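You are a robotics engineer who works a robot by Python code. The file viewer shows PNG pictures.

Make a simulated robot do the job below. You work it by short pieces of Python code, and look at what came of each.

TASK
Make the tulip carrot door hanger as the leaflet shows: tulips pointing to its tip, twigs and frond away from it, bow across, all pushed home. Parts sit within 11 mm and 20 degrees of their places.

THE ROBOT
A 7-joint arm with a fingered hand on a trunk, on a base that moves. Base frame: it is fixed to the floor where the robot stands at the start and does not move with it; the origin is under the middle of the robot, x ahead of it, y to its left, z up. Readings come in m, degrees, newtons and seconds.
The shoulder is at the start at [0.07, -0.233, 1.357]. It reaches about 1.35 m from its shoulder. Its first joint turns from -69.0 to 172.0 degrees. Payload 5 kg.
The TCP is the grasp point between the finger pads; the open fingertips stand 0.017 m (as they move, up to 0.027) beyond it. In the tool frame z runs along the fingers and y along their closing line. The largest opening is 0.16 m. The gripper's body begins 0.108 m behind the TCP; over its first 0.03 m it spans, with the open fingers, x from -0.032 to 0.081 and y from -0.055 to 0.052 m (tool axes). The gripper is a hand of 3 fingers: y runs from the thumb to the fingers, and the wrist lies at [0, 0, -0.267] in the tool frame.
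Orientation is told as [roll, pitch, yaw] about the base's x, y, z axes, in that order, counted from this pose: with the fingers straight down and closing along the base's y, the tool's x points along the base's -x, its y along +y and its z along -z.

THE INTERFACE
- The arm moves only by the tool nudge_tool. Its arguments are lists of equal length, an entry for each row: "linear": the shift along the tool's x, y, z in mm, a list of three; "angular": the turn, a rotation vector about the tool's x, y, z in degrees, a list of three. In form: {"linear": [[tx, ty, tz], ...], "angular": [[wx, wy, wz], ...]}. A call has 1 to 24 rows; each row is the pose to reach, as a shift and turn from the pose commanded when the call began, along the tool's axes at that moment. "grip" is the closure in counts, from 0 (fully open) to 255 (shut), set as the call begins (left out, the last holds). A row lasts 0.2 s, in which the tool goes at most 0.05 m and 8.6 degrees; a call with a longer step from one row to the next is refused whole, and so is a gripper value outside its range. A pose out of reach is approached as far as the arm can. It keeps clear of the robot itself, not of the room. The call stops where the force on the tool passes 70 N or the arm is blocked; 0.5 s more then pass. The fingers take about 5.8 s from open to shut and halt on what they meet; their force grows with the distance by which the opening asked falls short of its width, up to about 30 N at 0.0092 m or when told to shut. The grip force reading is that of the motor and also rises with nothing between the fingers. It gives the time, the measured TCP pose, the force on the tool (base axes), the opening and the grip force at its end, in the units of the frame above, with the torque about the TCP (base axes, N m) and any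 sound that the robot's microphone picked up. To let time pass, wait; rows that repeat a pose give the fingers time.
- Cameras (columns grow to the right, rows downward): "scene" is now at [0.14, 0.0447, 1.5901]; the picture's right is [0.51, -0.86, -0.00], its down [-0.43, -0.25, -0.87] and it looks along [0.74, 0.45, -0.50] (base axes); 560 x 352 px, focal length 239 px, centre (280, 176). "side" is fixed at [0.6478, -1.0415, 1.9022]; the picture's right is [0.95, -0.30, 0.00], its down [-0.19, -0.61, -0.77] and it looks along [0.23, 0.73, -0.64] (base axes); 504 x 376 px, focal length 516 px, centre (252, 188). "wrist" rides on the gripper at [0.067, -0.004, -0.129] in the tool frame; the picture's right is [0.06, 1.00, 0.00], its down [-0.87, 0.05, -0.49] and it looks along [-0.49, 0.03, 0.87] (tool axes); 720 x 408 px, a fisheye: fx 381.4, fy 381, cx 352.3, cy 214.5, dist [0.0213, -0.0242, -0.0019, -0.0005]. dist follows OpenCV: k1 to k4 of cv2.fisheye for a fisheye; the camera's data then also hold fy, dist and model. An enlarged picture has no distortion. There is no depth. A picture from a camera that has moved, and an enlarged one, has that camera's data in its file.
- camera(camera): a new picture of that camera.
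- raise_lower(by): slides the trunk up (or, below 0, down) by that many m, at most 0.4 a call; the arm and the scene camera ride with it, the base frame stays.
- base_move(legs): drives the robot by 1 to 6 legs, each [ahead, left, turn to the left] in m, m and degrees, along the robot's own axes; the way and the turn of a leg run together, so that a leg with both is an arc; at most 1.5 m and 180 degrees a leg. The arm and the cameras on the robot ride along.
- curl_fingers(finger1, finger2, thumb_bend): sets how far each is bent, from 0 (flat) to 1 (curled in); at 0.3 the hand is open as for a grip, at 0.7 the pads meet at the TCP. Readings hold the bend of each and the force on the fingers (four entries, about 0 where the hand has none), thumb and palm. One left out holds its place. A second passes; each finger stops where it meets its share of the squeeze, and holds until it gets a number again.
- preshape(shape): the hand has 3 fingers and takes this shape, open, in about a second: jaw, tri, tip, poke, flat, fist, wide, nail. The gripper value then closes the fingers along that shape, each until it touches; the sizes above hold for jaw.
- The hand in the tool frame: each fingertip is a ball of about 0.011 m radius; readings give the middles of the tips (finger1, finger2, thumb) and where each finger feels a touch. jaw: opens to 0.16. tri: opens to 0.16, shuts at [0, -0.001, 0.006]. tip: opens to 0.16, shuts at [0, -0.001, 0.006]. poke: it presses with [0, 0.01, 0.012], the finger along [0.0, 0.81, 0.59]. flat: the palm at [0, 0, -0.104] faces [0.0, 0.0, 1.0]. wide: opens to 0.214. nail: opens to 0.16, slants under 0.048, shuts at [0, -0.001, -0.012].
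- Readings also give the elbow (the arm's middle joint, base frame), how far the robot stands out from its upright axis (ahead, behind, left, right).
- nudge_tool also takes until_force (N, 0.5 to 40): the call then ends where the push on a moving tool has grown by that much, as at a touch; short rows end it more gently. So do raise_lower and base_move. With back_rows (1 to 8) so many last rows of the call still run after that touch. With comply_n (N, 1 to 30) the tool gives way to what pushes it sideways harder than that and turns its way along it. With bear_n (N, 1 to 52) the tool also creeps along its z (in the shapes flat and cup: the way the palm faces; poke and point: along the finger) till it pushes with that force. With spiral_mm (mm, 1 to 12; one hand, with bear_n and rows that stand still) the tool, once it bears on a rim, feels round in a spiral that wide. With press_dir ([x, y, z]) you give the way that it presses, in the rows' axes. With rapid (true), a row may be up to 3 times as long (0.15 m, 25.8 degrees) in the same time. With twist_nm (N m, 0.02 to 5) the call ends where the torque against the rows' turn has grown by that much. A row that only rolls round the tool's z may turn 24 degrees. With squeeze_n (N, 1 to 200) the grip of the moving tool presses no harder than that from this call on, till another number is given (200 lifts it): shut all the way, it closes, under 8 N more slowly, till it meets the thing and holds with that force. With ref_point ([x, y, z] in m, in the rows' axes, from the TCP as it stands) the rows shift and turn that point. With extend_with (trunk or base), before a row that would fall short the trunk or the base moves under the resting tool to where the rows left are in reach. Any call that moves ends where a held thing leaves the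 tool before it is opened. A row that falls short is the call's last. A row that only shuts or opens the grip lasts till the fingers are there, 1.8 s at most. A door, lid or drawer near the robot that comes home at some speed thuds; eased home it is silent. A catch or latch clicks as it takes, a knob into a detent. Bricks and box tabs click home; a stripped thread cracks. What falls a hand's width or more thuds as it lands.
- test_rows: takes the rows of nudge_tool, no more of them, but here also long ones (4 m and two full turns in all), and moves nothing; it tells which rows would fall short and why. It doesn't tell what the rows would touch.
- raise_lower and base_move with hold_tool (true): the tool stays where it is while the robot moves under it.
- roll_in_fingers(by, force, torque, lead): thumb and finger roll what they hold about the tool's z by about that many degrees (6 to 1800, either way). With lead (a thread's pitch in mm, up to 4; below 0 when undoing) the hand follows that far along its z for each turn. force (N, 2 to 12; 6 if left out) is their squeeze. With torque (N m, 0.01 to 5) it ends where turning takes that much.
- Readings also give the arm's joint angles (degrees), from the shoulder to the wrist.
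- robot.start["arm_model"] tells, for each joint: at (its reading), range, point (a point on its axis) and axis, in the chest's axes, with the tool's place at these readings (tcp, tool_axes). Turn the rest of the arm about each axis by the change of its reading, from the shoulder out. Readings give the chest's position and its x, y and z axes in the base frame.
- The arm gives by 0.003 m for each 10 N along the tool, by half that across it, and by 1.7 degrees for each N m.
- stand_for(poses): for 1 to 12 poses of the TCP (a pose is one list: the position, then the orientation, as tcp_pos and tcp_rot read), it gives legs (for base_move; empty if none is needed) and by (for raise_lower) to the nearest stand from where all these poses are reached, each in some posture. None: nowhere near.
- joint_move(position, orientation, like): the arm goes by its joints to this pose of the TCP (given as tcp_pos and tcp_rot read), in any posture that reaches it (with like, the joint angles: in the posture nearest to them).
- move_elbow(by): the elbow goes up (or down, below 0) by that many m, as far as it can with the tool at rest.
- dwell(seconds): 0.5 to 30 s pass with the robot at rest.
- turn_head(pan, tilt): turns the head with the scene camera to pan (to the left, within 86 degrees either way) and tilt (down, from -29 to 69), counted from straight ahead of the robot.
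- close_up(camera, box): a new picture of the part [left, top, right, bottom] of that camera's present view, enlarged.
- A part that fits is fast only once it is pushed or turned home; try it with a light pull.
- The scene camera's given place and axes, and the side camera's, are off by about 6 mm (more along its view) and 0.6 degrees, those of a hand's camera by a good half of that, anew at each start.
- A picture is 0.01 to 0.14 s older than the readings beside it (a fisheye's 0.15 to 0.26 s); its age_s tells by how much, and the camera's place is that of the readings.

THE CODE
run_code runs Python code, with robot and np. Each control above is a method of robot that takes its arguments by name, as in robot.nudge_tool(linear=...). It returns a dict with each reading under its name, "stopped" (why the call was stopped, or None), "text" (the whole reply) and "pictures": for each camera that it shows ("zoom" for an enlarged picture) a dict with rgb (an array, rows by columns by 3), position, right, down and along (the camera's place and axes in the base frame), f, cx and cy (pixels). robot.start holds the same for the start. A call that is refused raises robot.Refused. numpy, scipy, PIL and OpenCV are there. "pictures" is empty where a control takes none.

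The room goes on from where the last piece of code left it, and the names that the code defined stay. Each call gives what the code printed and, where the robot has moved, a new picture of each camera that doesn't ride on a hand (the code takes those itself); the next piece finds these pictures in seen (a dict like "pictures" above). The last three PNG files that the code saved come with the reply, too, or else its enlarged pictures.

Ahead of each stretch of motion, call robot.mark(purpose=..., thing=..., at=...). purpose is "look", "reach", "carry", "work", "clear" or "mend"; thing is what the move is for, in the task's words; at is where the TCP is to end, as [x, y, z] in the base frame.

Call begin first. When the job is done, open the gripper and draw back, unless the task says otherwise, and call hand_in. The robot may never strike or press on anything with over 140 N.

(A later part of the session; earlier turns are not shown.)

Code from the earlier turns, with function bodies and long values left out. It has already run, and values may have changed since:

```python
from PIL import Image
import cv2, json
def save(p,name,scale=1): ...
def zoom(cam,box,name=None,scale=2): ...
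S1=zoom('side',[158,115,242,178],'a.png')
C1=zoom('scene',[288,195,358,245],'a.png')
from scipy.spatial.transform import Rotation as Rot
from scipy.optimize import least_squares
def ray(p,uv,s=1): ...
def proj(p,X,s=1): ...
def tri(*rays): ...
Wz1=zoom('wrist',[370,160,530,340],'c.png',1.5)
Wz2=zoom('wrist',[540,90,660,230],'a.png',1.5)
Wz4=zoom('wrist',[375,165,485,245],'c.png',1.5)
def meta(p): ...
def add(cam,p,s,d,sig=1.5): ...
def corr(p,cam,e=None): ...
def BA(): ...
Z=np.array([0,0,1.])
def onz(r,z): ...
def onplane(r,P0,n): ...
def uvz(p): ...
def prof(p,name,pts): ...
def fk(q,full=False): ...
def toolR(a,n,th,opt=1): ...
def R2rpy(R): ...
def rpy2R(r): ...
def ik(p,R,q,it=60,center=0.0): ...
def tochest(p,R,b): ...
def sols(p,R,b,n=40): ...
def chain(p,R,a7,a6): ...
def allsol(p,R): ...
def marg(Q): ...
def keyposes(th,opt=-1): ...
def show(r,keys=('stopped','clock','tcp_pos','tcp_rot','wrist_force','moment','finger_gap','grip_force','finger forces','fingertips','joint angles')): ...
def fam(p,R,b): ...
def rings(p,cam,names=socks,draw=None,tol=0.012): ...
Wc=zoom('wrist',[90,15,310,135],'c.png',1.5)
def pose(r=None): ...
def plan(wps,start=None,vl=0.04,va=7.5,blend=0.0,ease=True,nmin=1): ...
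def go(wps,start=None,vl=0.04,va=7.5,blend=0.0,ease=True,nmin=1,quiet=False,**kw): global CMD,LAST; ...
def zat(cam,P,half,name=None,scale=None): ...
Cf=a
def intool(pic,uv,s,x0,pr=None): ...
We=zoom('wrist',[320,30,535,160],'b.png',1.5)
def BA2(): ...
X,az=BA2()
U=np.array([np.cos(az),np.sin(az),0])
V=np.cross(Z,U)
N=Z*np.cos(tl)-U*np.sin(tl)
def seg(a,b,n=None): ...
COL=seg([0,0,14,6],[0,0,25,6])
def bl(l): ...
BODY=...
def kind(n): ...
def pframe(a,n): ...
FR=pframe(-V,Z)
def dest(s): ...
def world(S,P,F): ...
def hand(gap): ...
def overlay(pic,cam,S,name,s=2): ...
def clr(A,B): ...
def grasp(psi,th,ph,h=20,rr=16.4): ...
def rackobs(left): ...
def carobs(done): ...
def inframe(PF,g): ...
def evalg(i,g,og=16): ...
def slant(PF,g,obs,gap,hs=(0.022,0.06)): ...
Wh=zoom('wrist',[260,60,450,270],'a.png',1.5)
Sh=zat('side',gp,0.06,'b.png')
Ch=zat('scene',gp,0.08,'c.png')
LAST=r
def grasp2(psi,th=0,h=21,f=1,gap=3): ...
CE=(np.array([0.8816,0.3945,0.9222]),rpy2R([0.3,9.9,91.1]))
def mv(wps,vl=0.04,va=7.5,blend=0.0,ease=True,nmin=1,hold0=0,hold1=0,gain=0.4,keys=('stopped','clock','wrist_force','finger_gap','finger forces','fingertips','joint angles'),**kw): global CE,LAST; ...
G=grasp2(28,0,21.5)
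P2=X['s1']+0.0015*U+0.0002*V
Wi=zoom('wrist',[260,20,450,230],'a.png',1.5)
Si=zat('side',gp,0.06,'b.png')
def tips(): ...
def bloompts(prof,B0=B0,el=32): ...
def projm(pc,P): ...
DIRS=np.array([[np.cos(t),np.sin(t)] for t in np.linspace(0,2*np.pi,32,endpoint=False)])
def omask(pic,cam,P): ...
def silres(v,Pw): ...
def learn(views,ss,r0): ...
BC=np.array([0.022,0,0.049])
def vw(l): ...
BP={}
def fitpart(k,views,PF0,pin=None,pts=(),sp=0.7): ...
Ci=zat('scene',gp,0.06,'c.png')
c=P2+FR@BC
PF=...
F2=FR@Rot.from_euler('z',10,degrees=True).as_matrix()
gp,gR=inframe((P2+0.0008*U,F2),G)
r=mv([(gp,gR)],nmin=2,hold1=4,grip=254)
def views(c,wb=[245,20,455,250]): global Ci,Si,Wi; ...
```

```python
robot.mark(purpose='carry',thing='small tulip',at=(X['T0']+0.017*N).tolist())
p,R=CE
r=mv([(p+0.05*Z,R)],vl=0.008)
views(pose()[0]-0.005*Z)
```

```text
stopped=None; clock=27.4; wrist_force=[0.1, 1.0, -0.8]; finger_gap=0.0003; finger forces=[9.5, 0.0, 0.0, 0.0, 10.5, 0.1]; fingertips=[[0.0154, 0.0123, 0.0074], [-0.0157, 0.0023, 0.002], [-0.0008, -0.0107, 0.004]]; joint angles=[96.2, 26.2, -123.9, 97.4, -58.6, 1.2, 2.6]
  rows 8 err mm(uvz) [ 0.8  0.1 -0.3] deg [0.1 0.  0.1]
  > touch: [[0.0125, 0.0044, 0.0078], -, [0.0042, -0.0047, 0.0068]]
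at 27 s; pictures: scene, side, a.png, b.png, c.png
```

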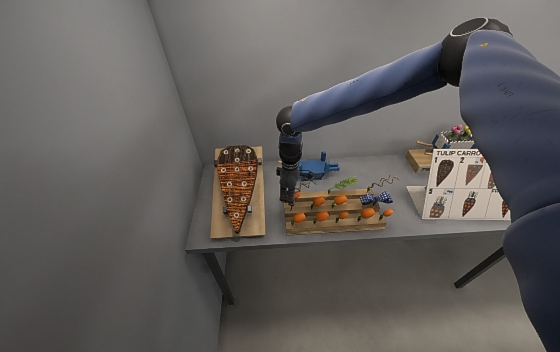

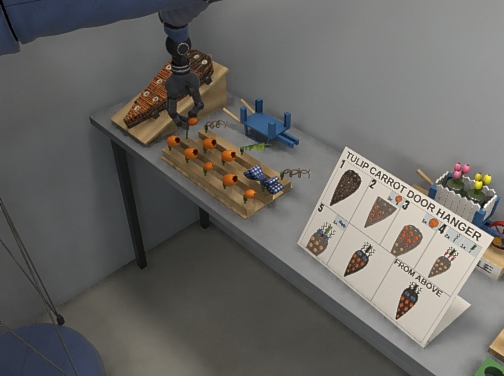

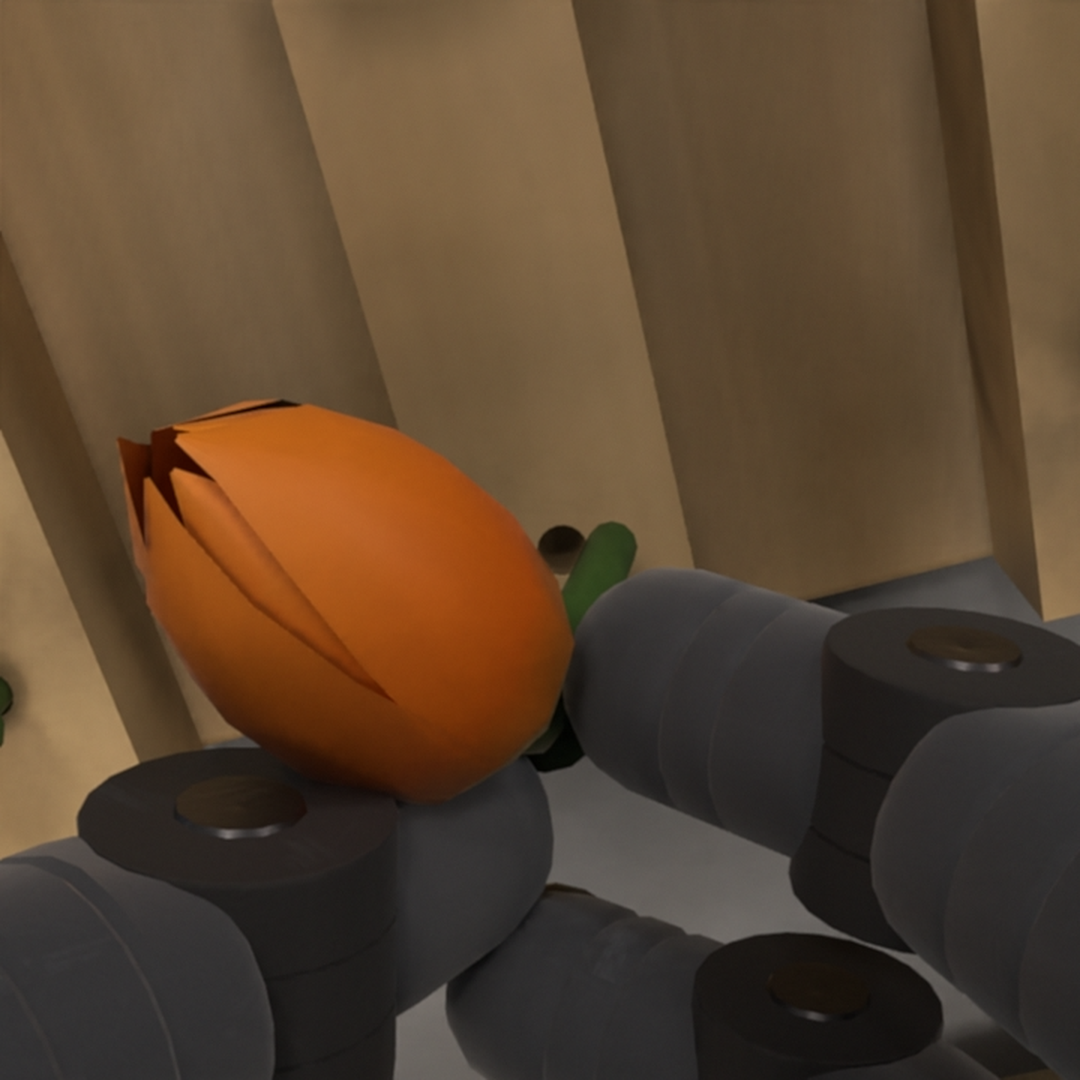

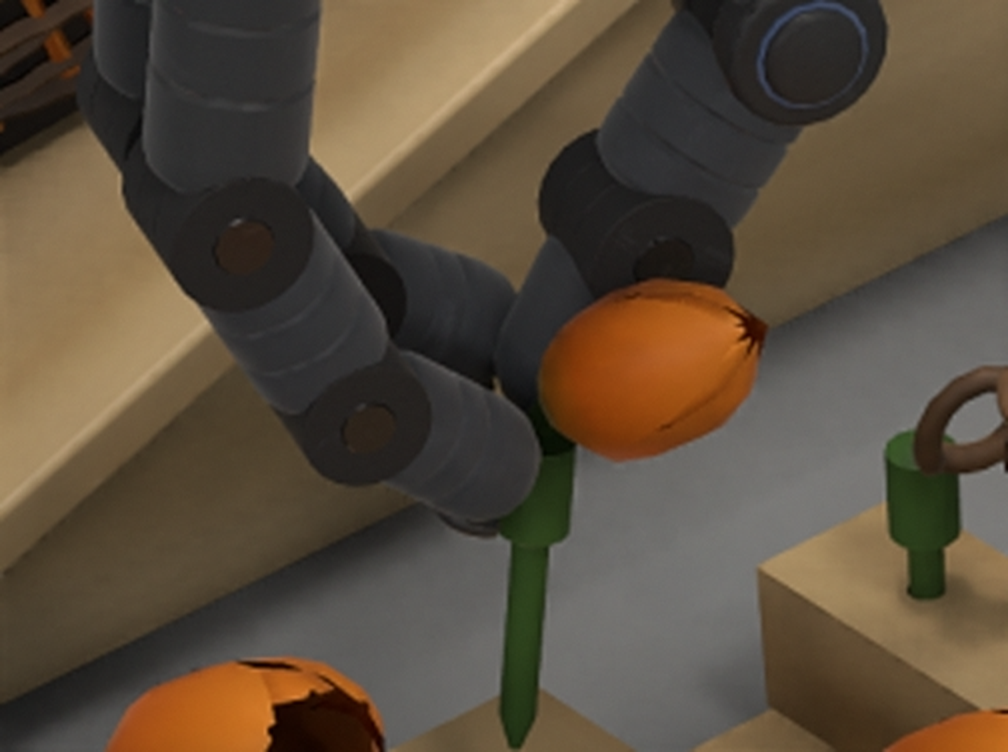

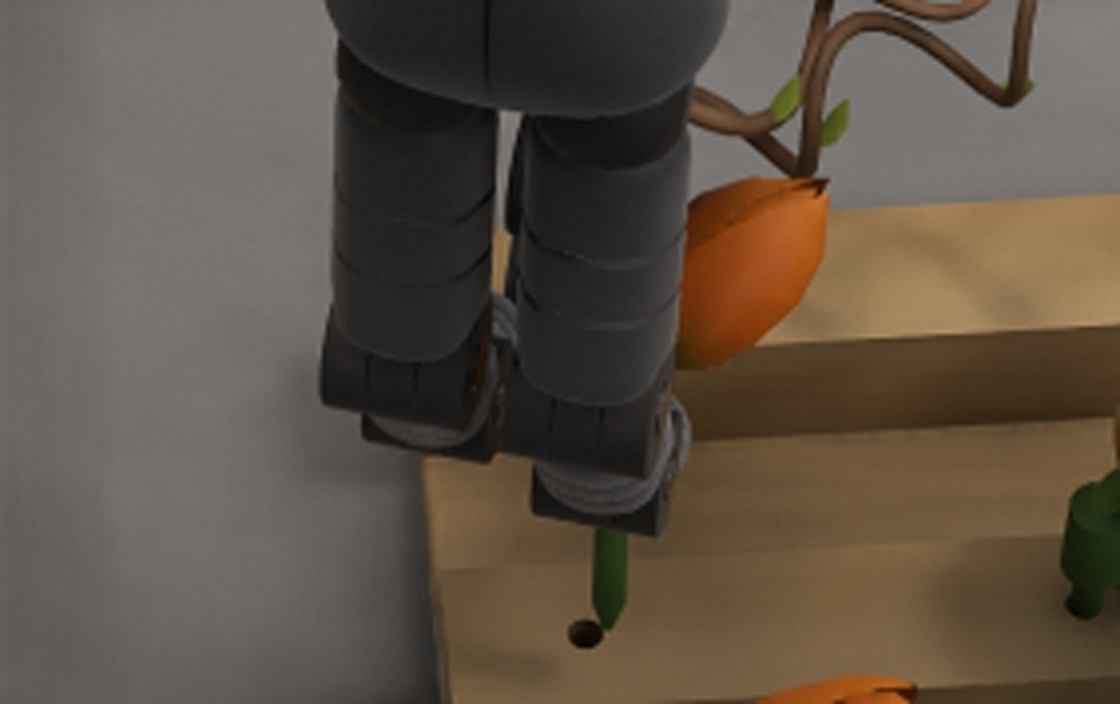

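```python
p,R=pose()
tipP,e=tri(ray(corr(Si,'side'),(516,748),2),ray(corr(Ci,'scene'),(609,630),2));print(uvz(tipP-X['s1'])*1000,e,(tipP-p)@R*1000)
PF0=(X['s1']+0.043*Z,FR@Rot.from_euler('z',25,degrees=True).as_matrix());c=PF0[0]+PF0[1]@BC
for Lp in (-28,-30,-32):
    PF=fitpart('s',[omask(Wi,'wrist',c),omask(Si,'side',c)],PF0,pts=[(Si,'side',(516,748),2,(0,0,Lp)),(Ci,'scene',(609,630),2,(0,0,Lp)),(Si,'side',(533,526),2,(0,0,10)),(Wi,'wrist',(611,546),1.5,(0,0,Lp+6))])
    print('tips in part frame',np.round([(p+R@t-PF[0])@PF[1]*1000 for t in LAST['fingertips']],1).tolist(),np.round([(p+R@t-PF[0])@PF[1]*1000 for t in ([0.0125, 0.0044, 0.0078],[0.0042, -0.0047, 0.0068])],1).tolist())
print(uvz(onz(ray(corr(Wi,'wrist'),(561,549),1.5),X['s1'][2])-X['s1'])*1000,uvz(onz(ray(corr(Ci,'scene'),(585,634),2),X['s1'][2])-X['s1'])*1000)
Wj=zoom('wrist',[325,125,405,205]);g=np.clip((Wj['rgb']/255.)**0.5*300,0,255).astype(np.uint8);Image.fromarray(g).resize((1080,1080)).save('a.png')
Sj=zat('side',p-0.02*Z,0.045);g=np.clip((Sj['rgb']/255.)**0.6*300,0,255).astype(np.uint8);Image.fromarray(g).resize((1008,752),Image.LANCZOS).save('b.png')
```

```text
[-7.9215 -2.5087 10.9983] [0.5, 0.5] [13.2216  8.9597 65.7598]
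  fit d(mm) [ 3.5  1.4 -4.6] rot [-11.5   3.6 -11.8] rms 0.63
tips in part frame [[-2.8, -16.1, 27.7], [-24.5, 7.0, 37.1], [-5.0, 10.6, 36.7]] [[-1.2, -8.0, 29.0], [-3.7, 3.7, 32.4]]
  fit d(mm) [ 3.4  1.4 -4. ] rot [-10.3   3.7 -11.1] rms 0.6
tips in part frame [[-3.0, -15.8, 27.4], [-24.4, 7.8, 36.3], [-4.8, 11.2, 35.9]] [[-1.3, -7.6, 28.6], [-3.6, 4.1, 31.7]]
  fit d(mm) [ 3.4  1.2 -3.6] rot [-8.8  3.7 -9.7] rms 0.64
tips in part frame [[-3.4, -15.3, 27.5], [-24.2, 9.0, 35.8], [-4.6, 11.9, 35.2]] [[-1.5, -7.2, 28.5], [-3.5, 4.7, 31.3]]
[2.4506 0.1568 0.    ] [-0.9794  0.8676  0.    ]
at 27 s; pictures: a.png, b.png
```

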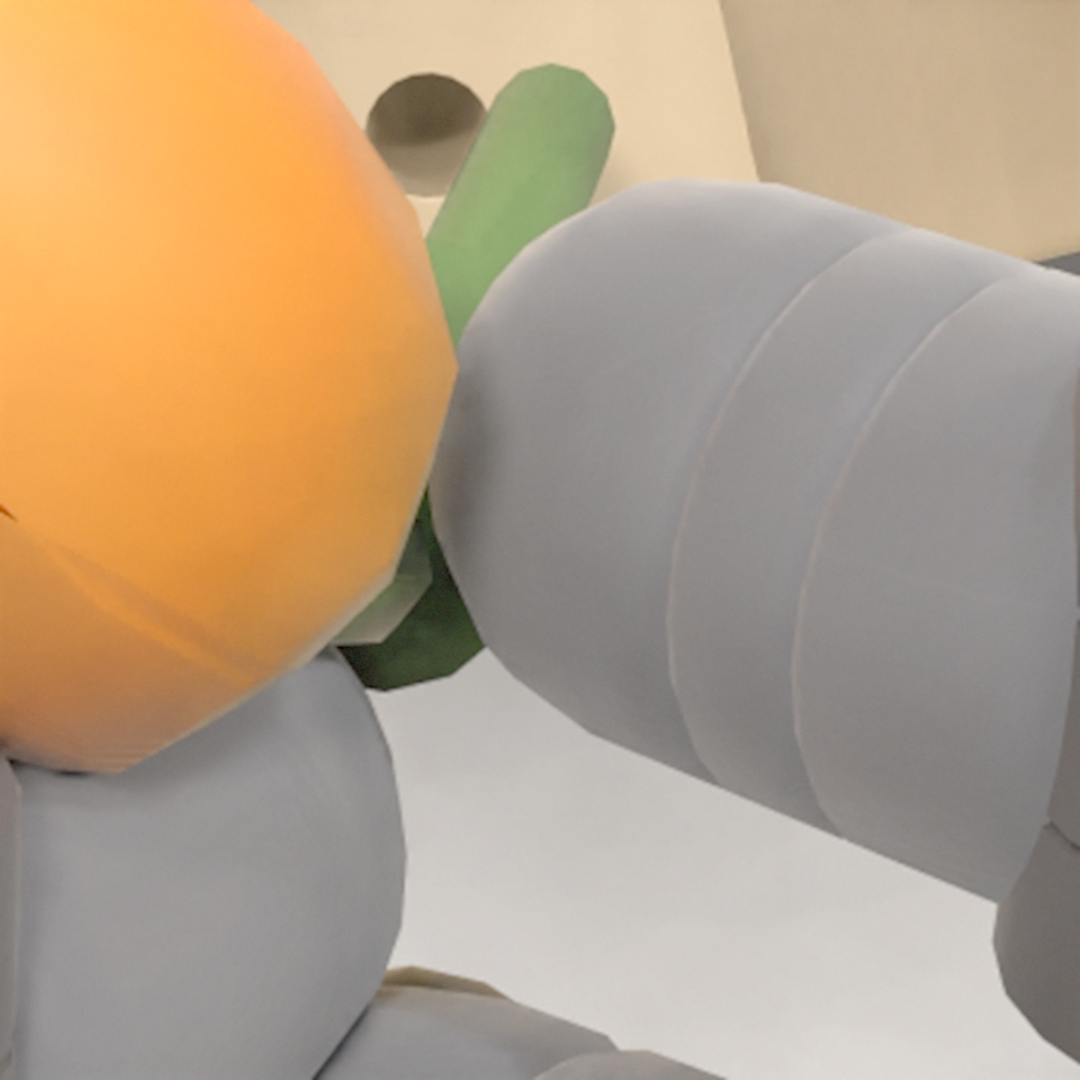

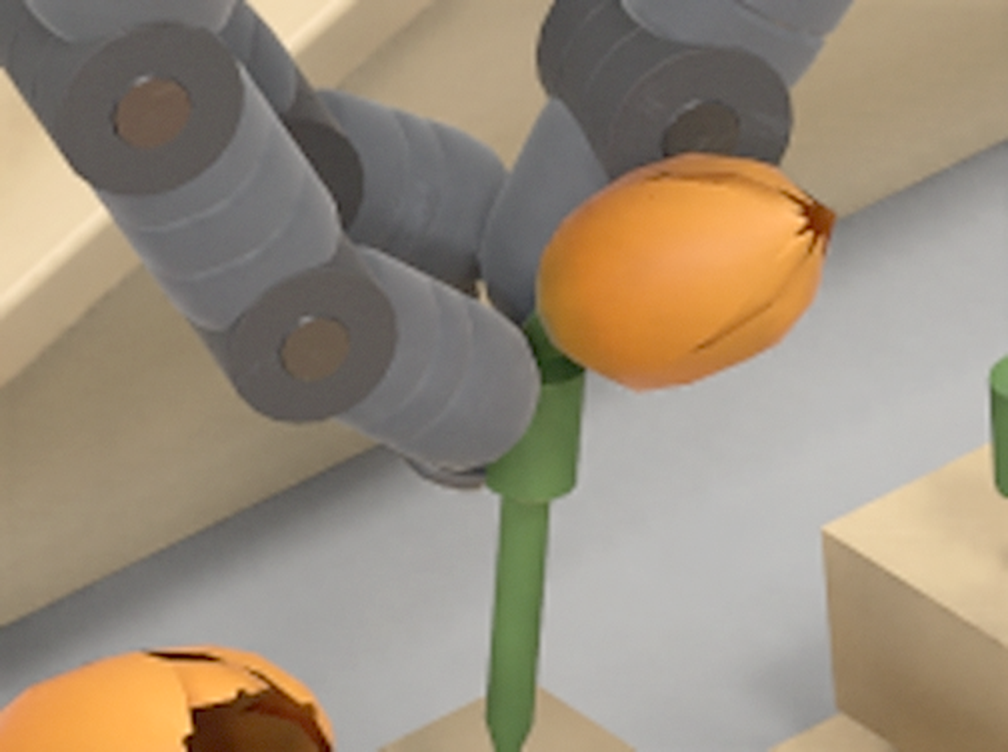

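```python
LP=-30
PF=fitpart('s',[omask(Wi,'wrist',c),omask(Si,'side',c)],PF0,pts=[(Si,'side',(516,748),2,(0,0,LP)),(Ci,'scene',(609,630),2,(0,0,LP)),(Si,'side',(533,526),2,(0,0,10)),(Wi,'wrist',(611,546),1.5,(0,0,LP+6))])
def ingrip(PF): p,R=pose();return PF[1].T@(p-PF[0]),PF[1].T@R
GH=ingrip(PF);print(GH)
Wprev=Wi
r=mv([inframe((X['s1']+0.045*Z,FR@Rot.from_euler('z',10,degrees=True).as_matrix()),GH)],va=3)
Wi=zoom('wrist',[245,20,455,250],'a.png',1.5)
Image.fromarray(np.dstack([Wi['rgb'][...,0],Wprev['rgb'][...,0],Wprev['rgb'][...,0]]).astype(np.uint8)).save('b.png')
```

```text
fit d(mm) [ 3.4  1.4 -4. ] rot [-10.3   3.7 -11.1] rms 0.6
(array([-0.01  ,  0.0011,  0.0378]), array([[ 0.8493, -0.5256,  0.0494],
       [-0.525 , -0.8309,  0.1844],
       [-0.0559, -0.1825, -0.9816]]))
stopped=None; clock=29.3; wrist_force=[0.9, 0.6, -0.6]; finger_gap=0.0003; finger forces=[9.3, 0.0, 0.0, 0.0, 10.3, 0.1]; fingertips=[[0.0151, 0.0105, 0.0065], [-0.0157, 0.0023, 0.002], [-0.0008, -0.0107, 0.004]]; joint angles=[96.8, 27.1, -124.7, 105.0, -57.0, -13.3, 11.8]
  rows 5 err mm(uvz) [-0.6 -0.   0.7] deg [ 0.1 -0.1 -0.2]
  > touch: [[0.0119, 0.0041, 0.0078], -, [0.0037, -0.0048, 0.0076]]
at 29 s; pictures: scene, side, a.png, b.png
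```

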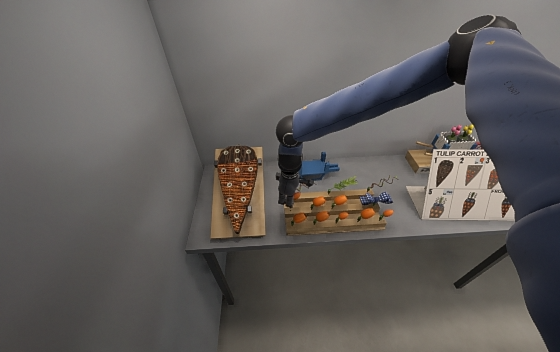

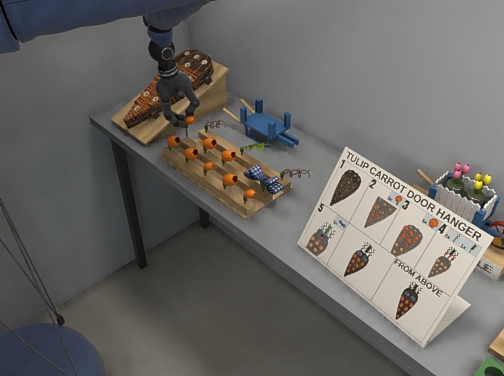

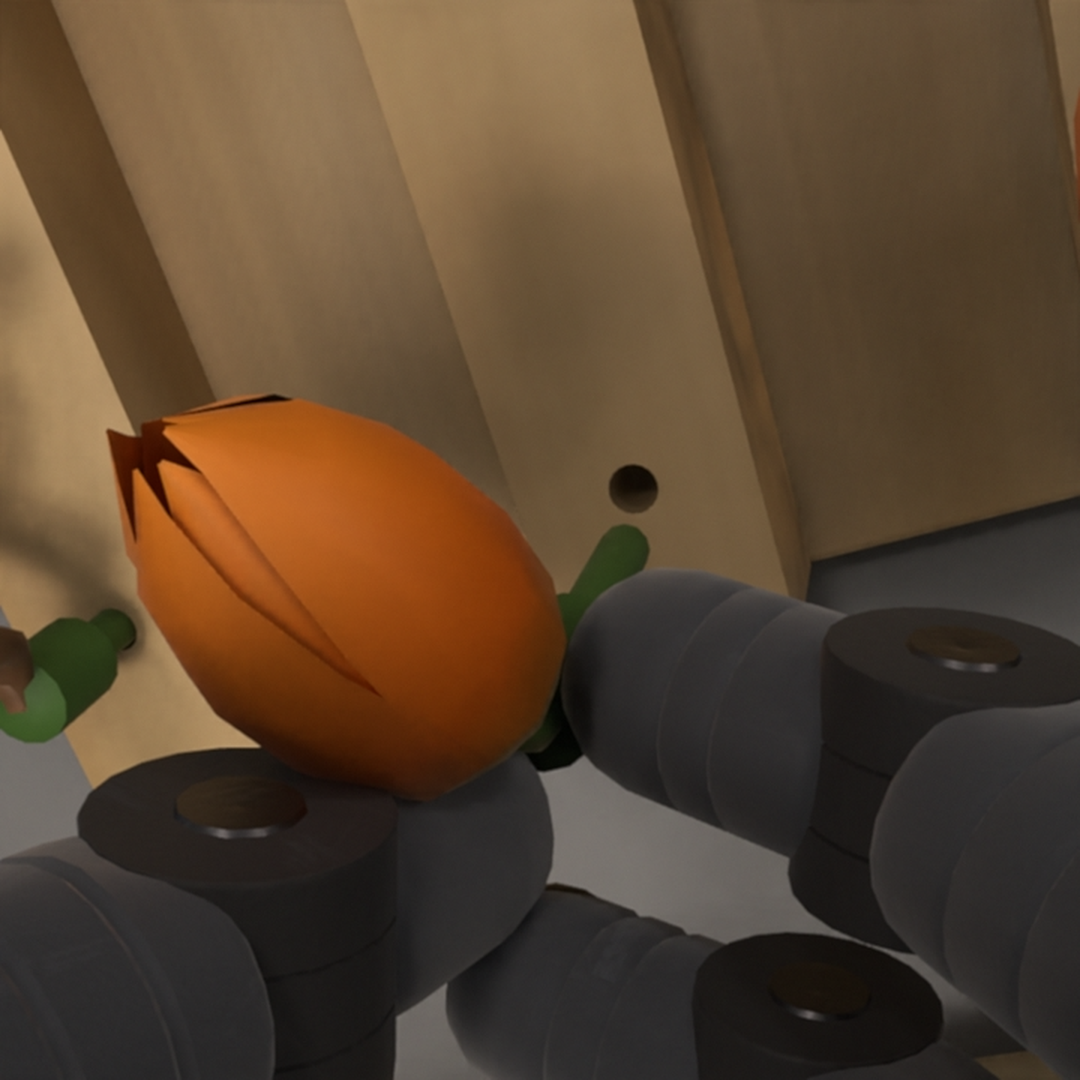

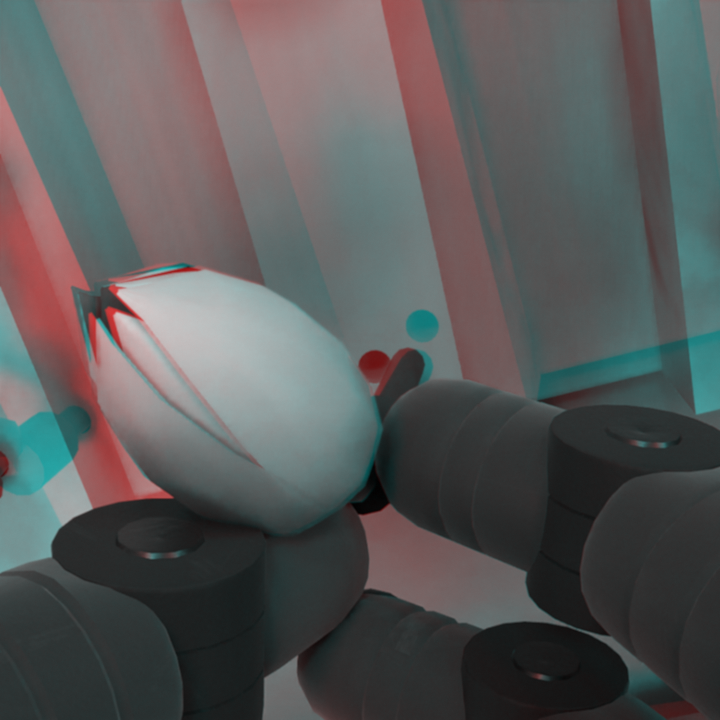

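```python
Si=zat('side',X['s1']+0.04*Z,0.06,'b.png');Ci=zat('scene',X['s1']+0.04*Z,0.06,'c.png')
```

```text
at 29 s; pictures: b.png, c.png
```

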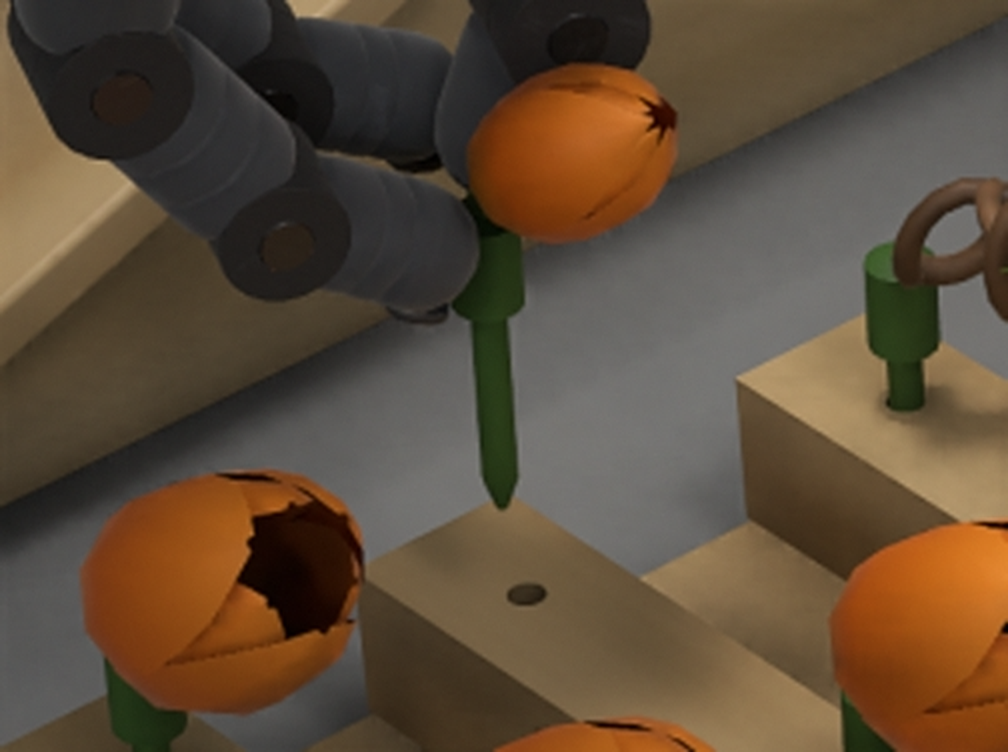

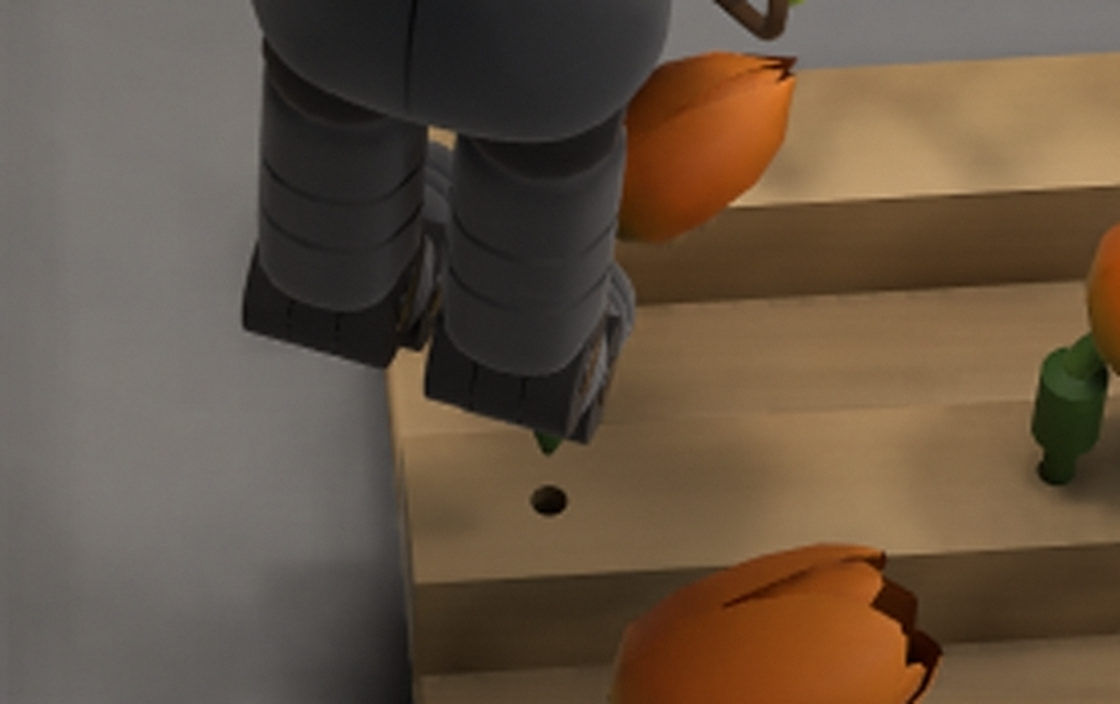

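```python
cs,cc=corr(Si,'side'),corr(Ci,'scene')
tp,e1=tri(ray(cs,(502,508),2),ray(cc,(548,455),2));ho,e2=tri(ray(cs,(527,594),2),ray(cc,(549,500),2))
d=tp-ho;print(uvz(d)*1000,e1,e2)
p,R=CE
robot.mark(purpose='mend',thing='small tulip',at=(p-d-0.03*Z).tolist())
dl=d-d[2]*Z
r=mv([(p-dl-0.008*Z,R),(p-d-0.012*Z,R)],vl=0.006,until_force=4)
views(X['s1']+0.03*Z)
```

```text
[-2.8865  0.8231 17.5078] [0.3, 0.3] [0.1, 0.1]
stopped=None; clock=31.1; wrist_force=[-0.1, 0.4, -0.4]; finger_gap=0.0003; finger forces=[9.2, 0.0, 0.0, 0.1, 10.4, 0.0]; fingertips=[[0.0151, 0.0105, 0.0065], [-0.0157, 0.0023, 0.002], [-0.0008, -0.0107, 0.004]]; joint angles=[94.3, 26.6, -125.1, 102.9, -55.5, -14.5, 10.3]
  rows 7 err mm(uvz) [ 0.4  0.7 -1. ] deg [ 0.   0.  -0.1]
  > touch: [[0.0117, 0.0038, 0.0082], -, [0.0035, -0.0051, 0.0071]]
at 31 s; pictures: scene, side, a.png, b.png, c.png
```

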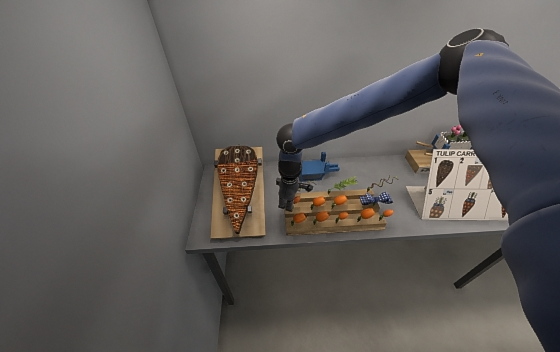

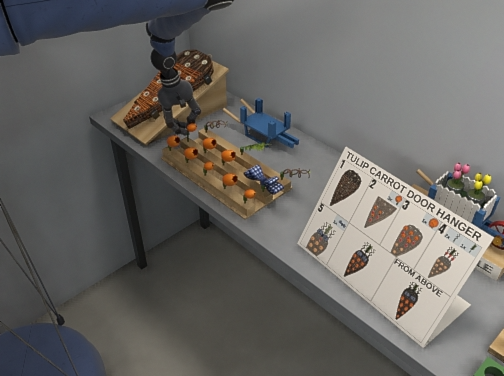

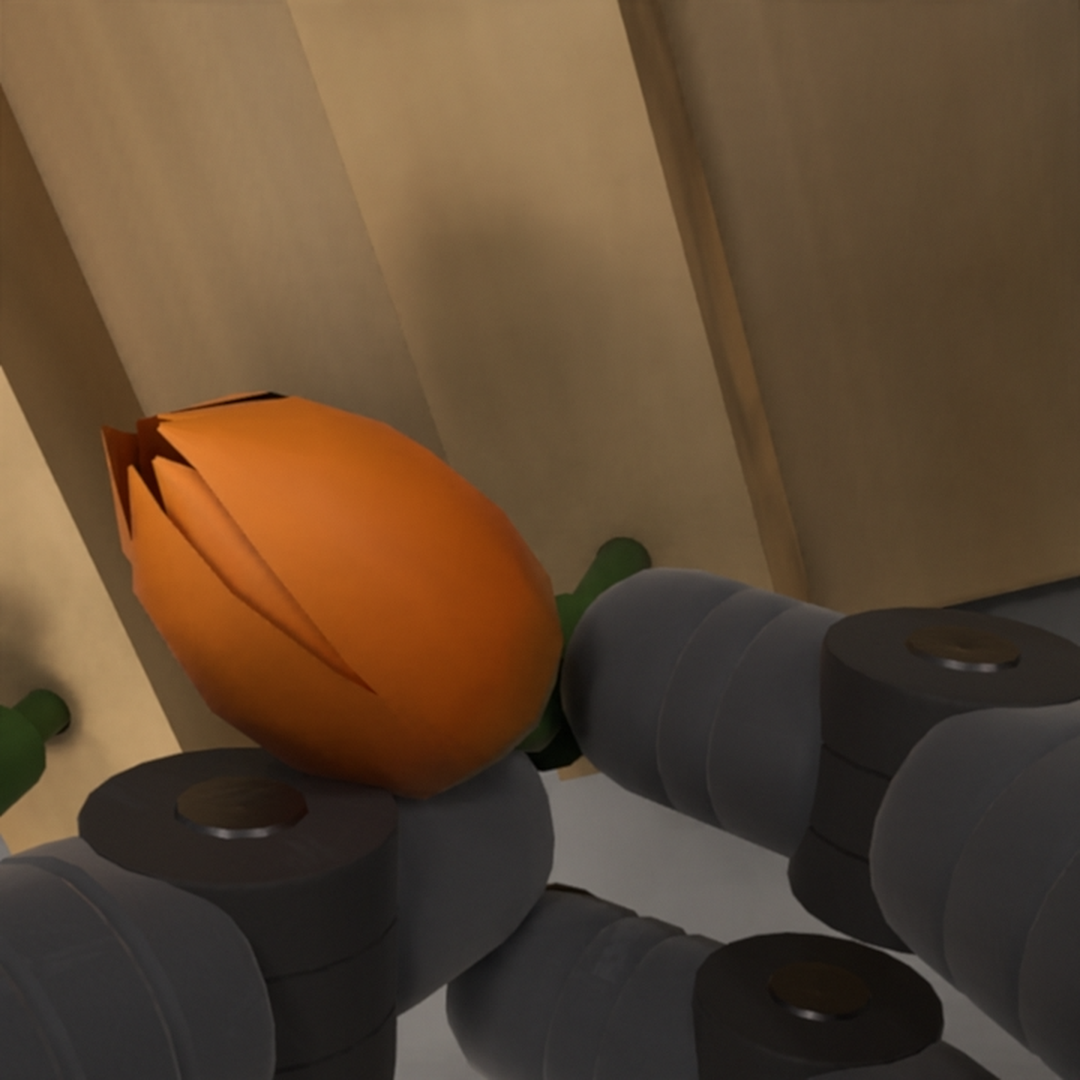

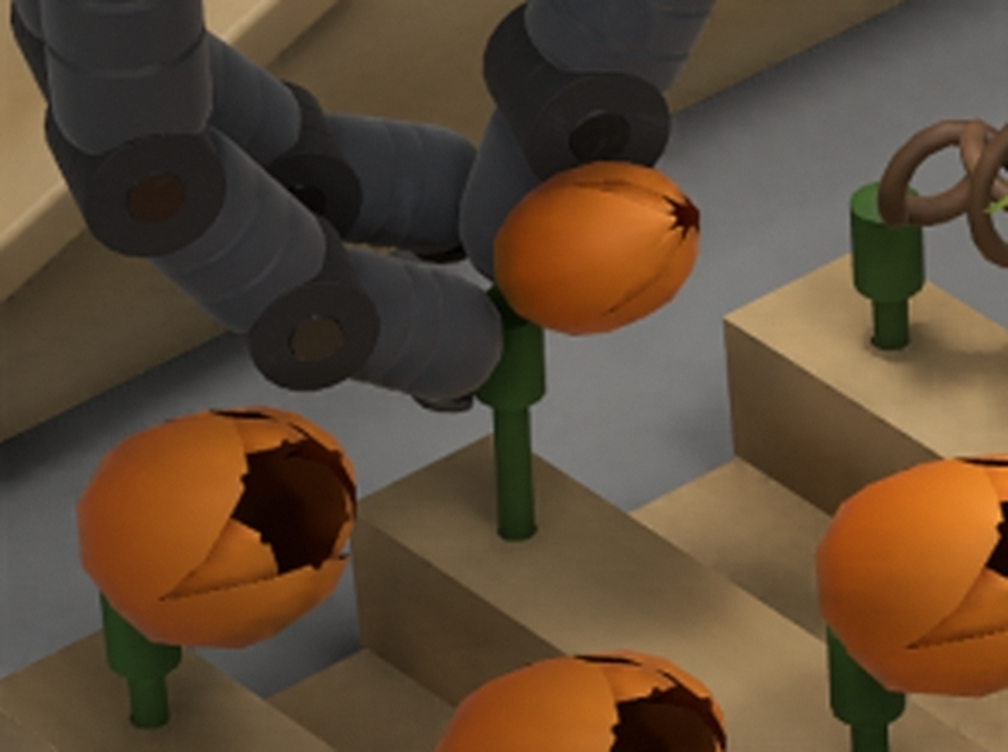

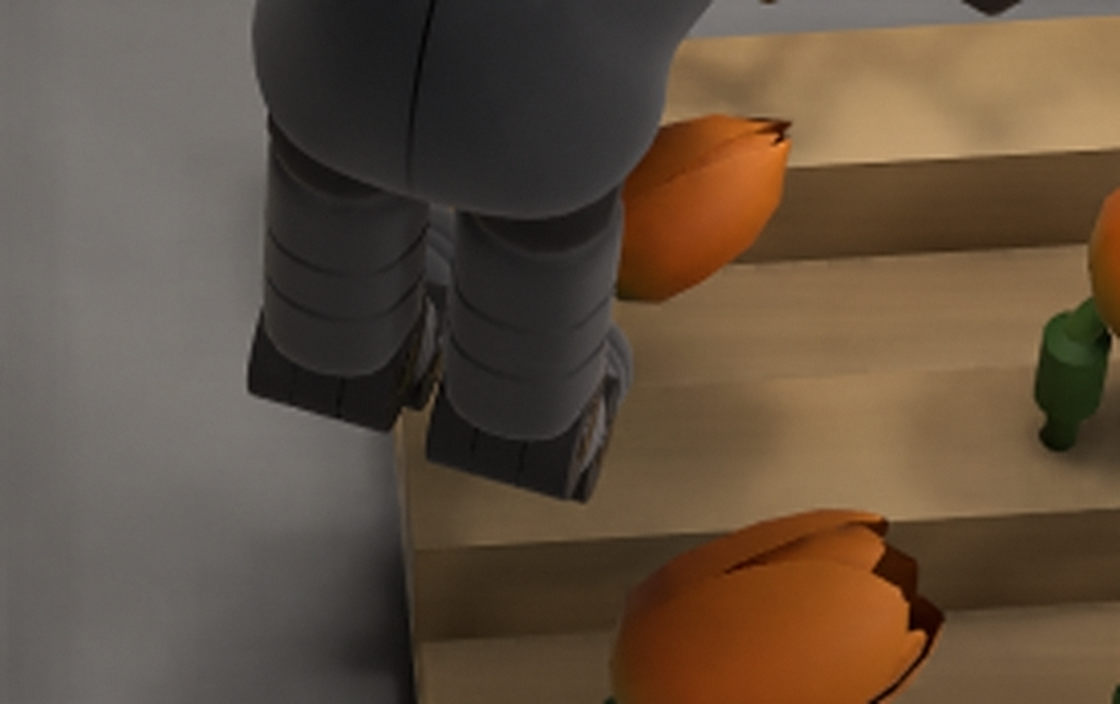

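```python
p,R=CE;z0=pose()[0][2]
r=mv([(p-0.0195*Z,R)],vl=0.004,until_force=3);print('went',(z0-pose()[0][2])*1000)
views(X['s1']+0.03*Z)
```

```text
stopped=stopped in row 6: the force on the tool changed by as much as was asked; the commanded pose now lies on the row's line, as far along as the tool got; clock=33.0; wrist_force=[0.0, -0.1, 2.3]; finger_gap=0.0003; finger forces=[12.3, 0.0, 0.1, 0.0, 15.5, 0.0]; fingertips=[[0.0151, 0.0105, 0.0065], [-0.0152, 0.0012, 0.0034], [0.0002, -0.0098, 0.0039]]; joint angles=[93.5, 25.8, -126.1, 101.9, -54.3, -14.9, 10.1]
  rows 6 err mm(uvz) [-0.   1.8  2.9] deg [ 0.   0.  -0.1]
  > touch: [[0.0135, 0.004, 0.0083], -, [0.0037, -0.0061, 0.0055]]
  > stopped in row 6: the force on the tool changed by as much as was asked; the commanded pose now lies on the row's line, as far along as the tool got
went 16.000000000000014
at 33 s; pictures: scene, side, a.png, b.png, c.png
```

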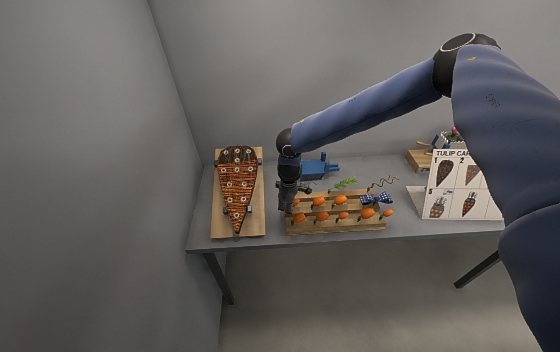

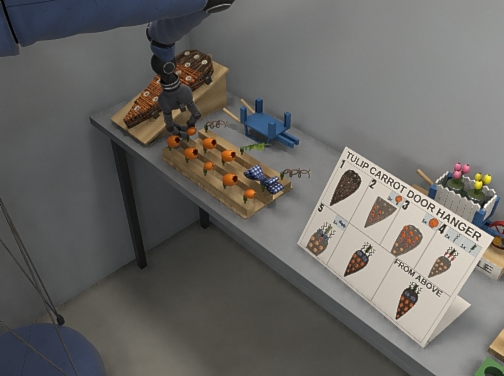

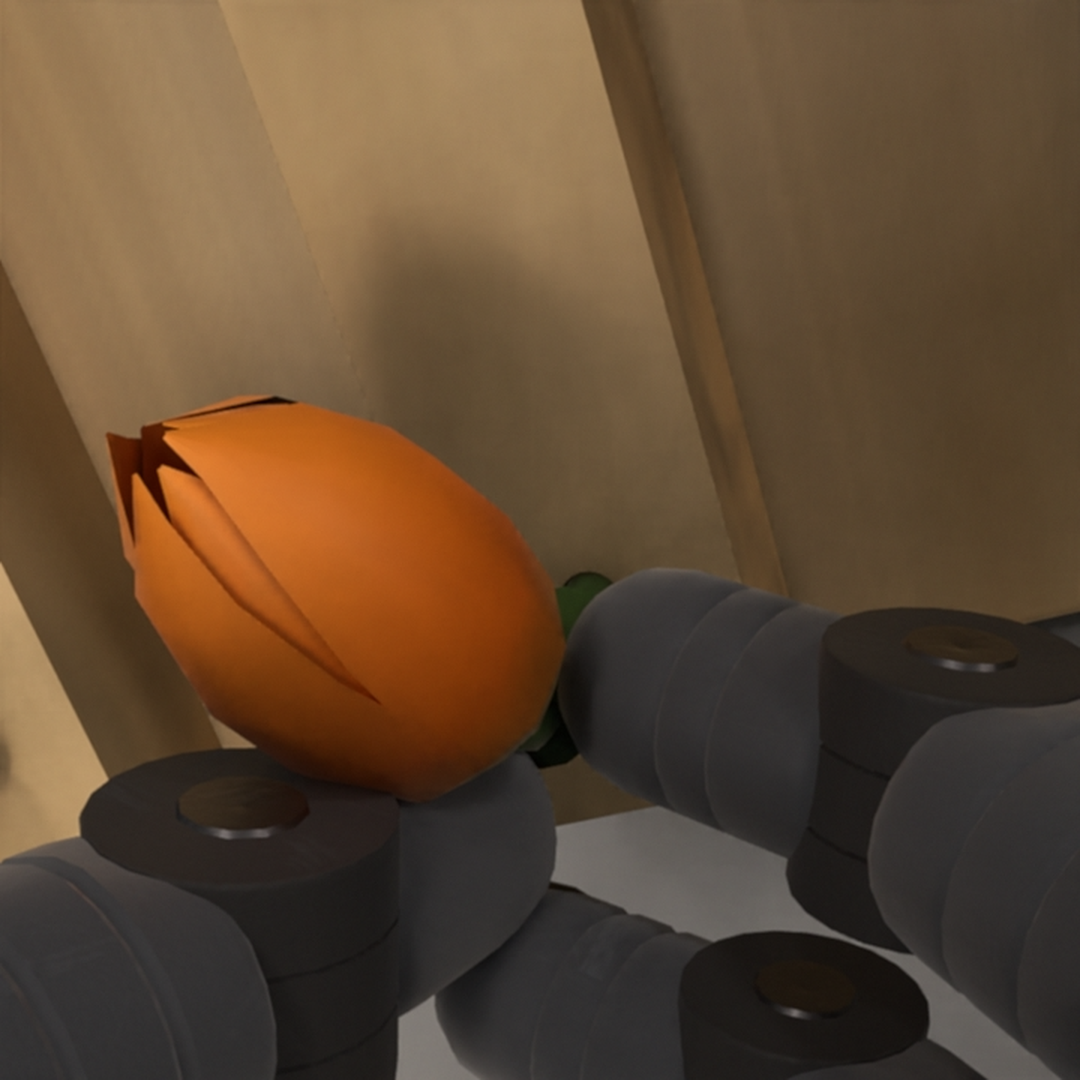

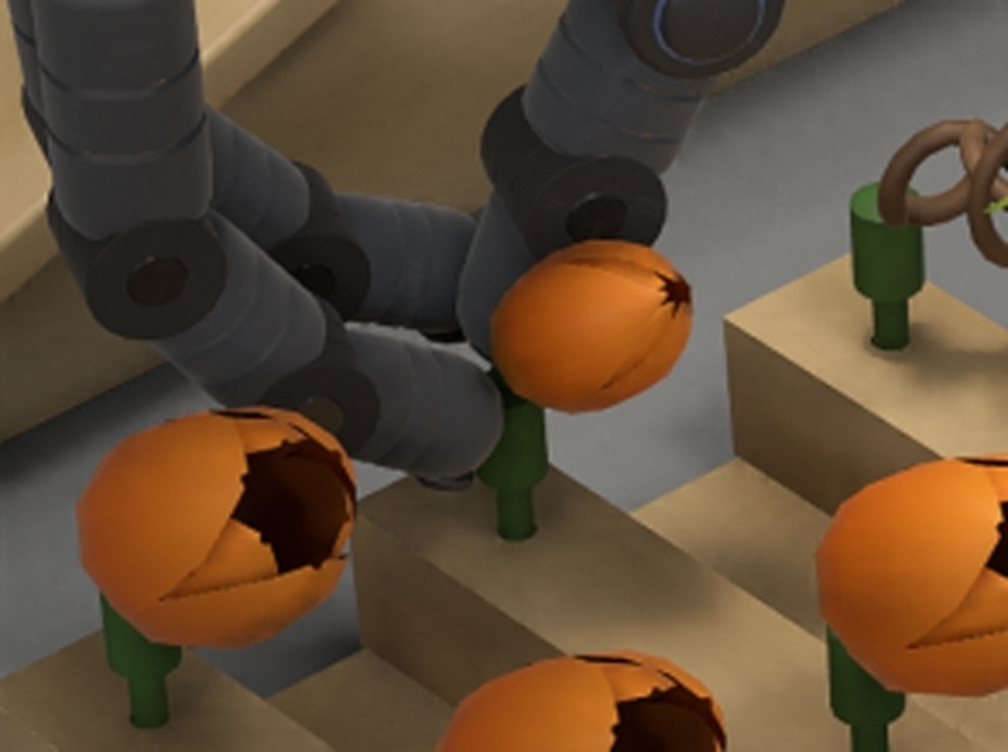

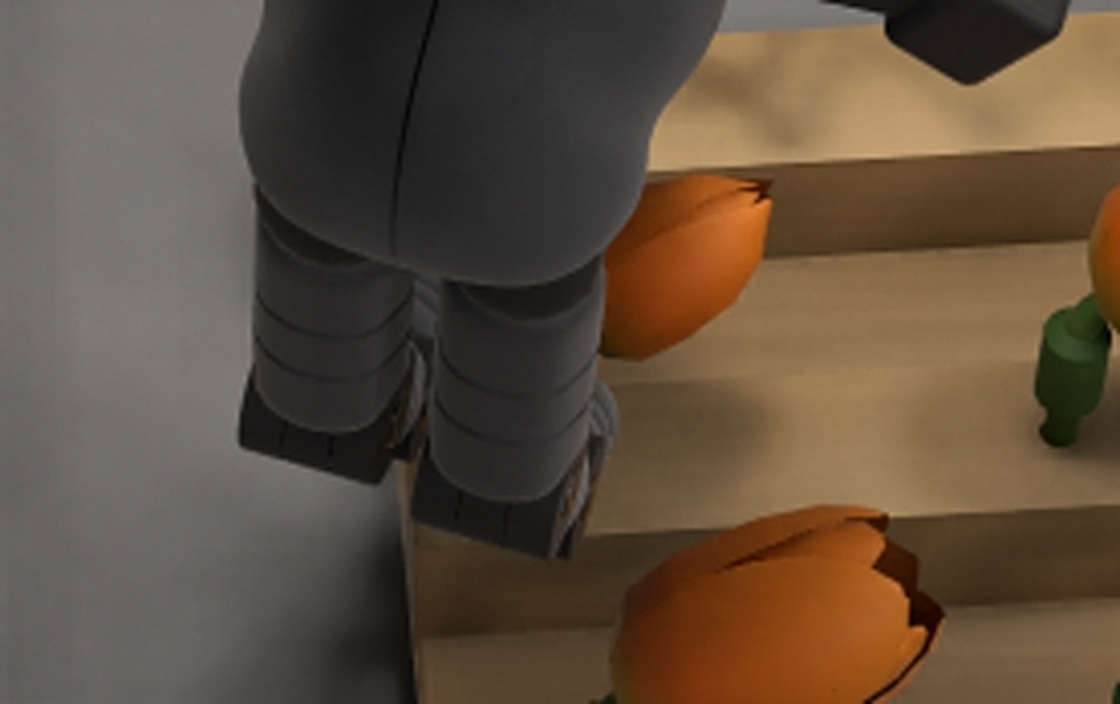

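```python
G=grasp2(15,0,19)
P2=X['s1']+0.0018*U+0.0002*V
gp,gR=inframe((P2,FR),G)
CE=(CE[0]-0.001*V,CE[1])
r=mv([(gp,gR)],hold0=3,nmin=4,hold1=1,grip=230)
views(gp)
overlay(Wi,'wrist',tips()+[world(np.array([[0,0,z,r_]]),P2,FR) for z,r_ in ((19,6),)],'a.png',1.5)
c=P2+FR@BC
PF=fitpart('s',[omask(Wi,'wrist',c),omask(Si,'side',c)],(X['s1'],FR),pin=(np.zeros(3),X['s1']+0.001*U,np.array([.5,.5,2])))
```

```text
stopped=None; clock=35.7; wrist_force=[0.2, 0.6, 0.4]; finger_gap=0.0154; finger forces=[0.1, 0.0, 0.0, 0.0, 0.1, 0.0]; fingertips=[[0.0149, 0.0186, 0.006], [-0.0148, 0.0181, 0.005], [-0.0001, -0.0199, 0.0053]]; joint angles=[90.5, 26.1, -122.4, 93.9, -57.8, -1.8, -3.0]
  rows 8 err mm(uvz) [ 0.7 -0.5 -0.6] deg [-0.1 -0.1 -0. ]
  fit d(mm) [0.2 2.1 0.2] rot [-2.9  0.6  6.8] rms 0.47
at 36 s; pictures: scene, side, b.png, c.png, a.png
```

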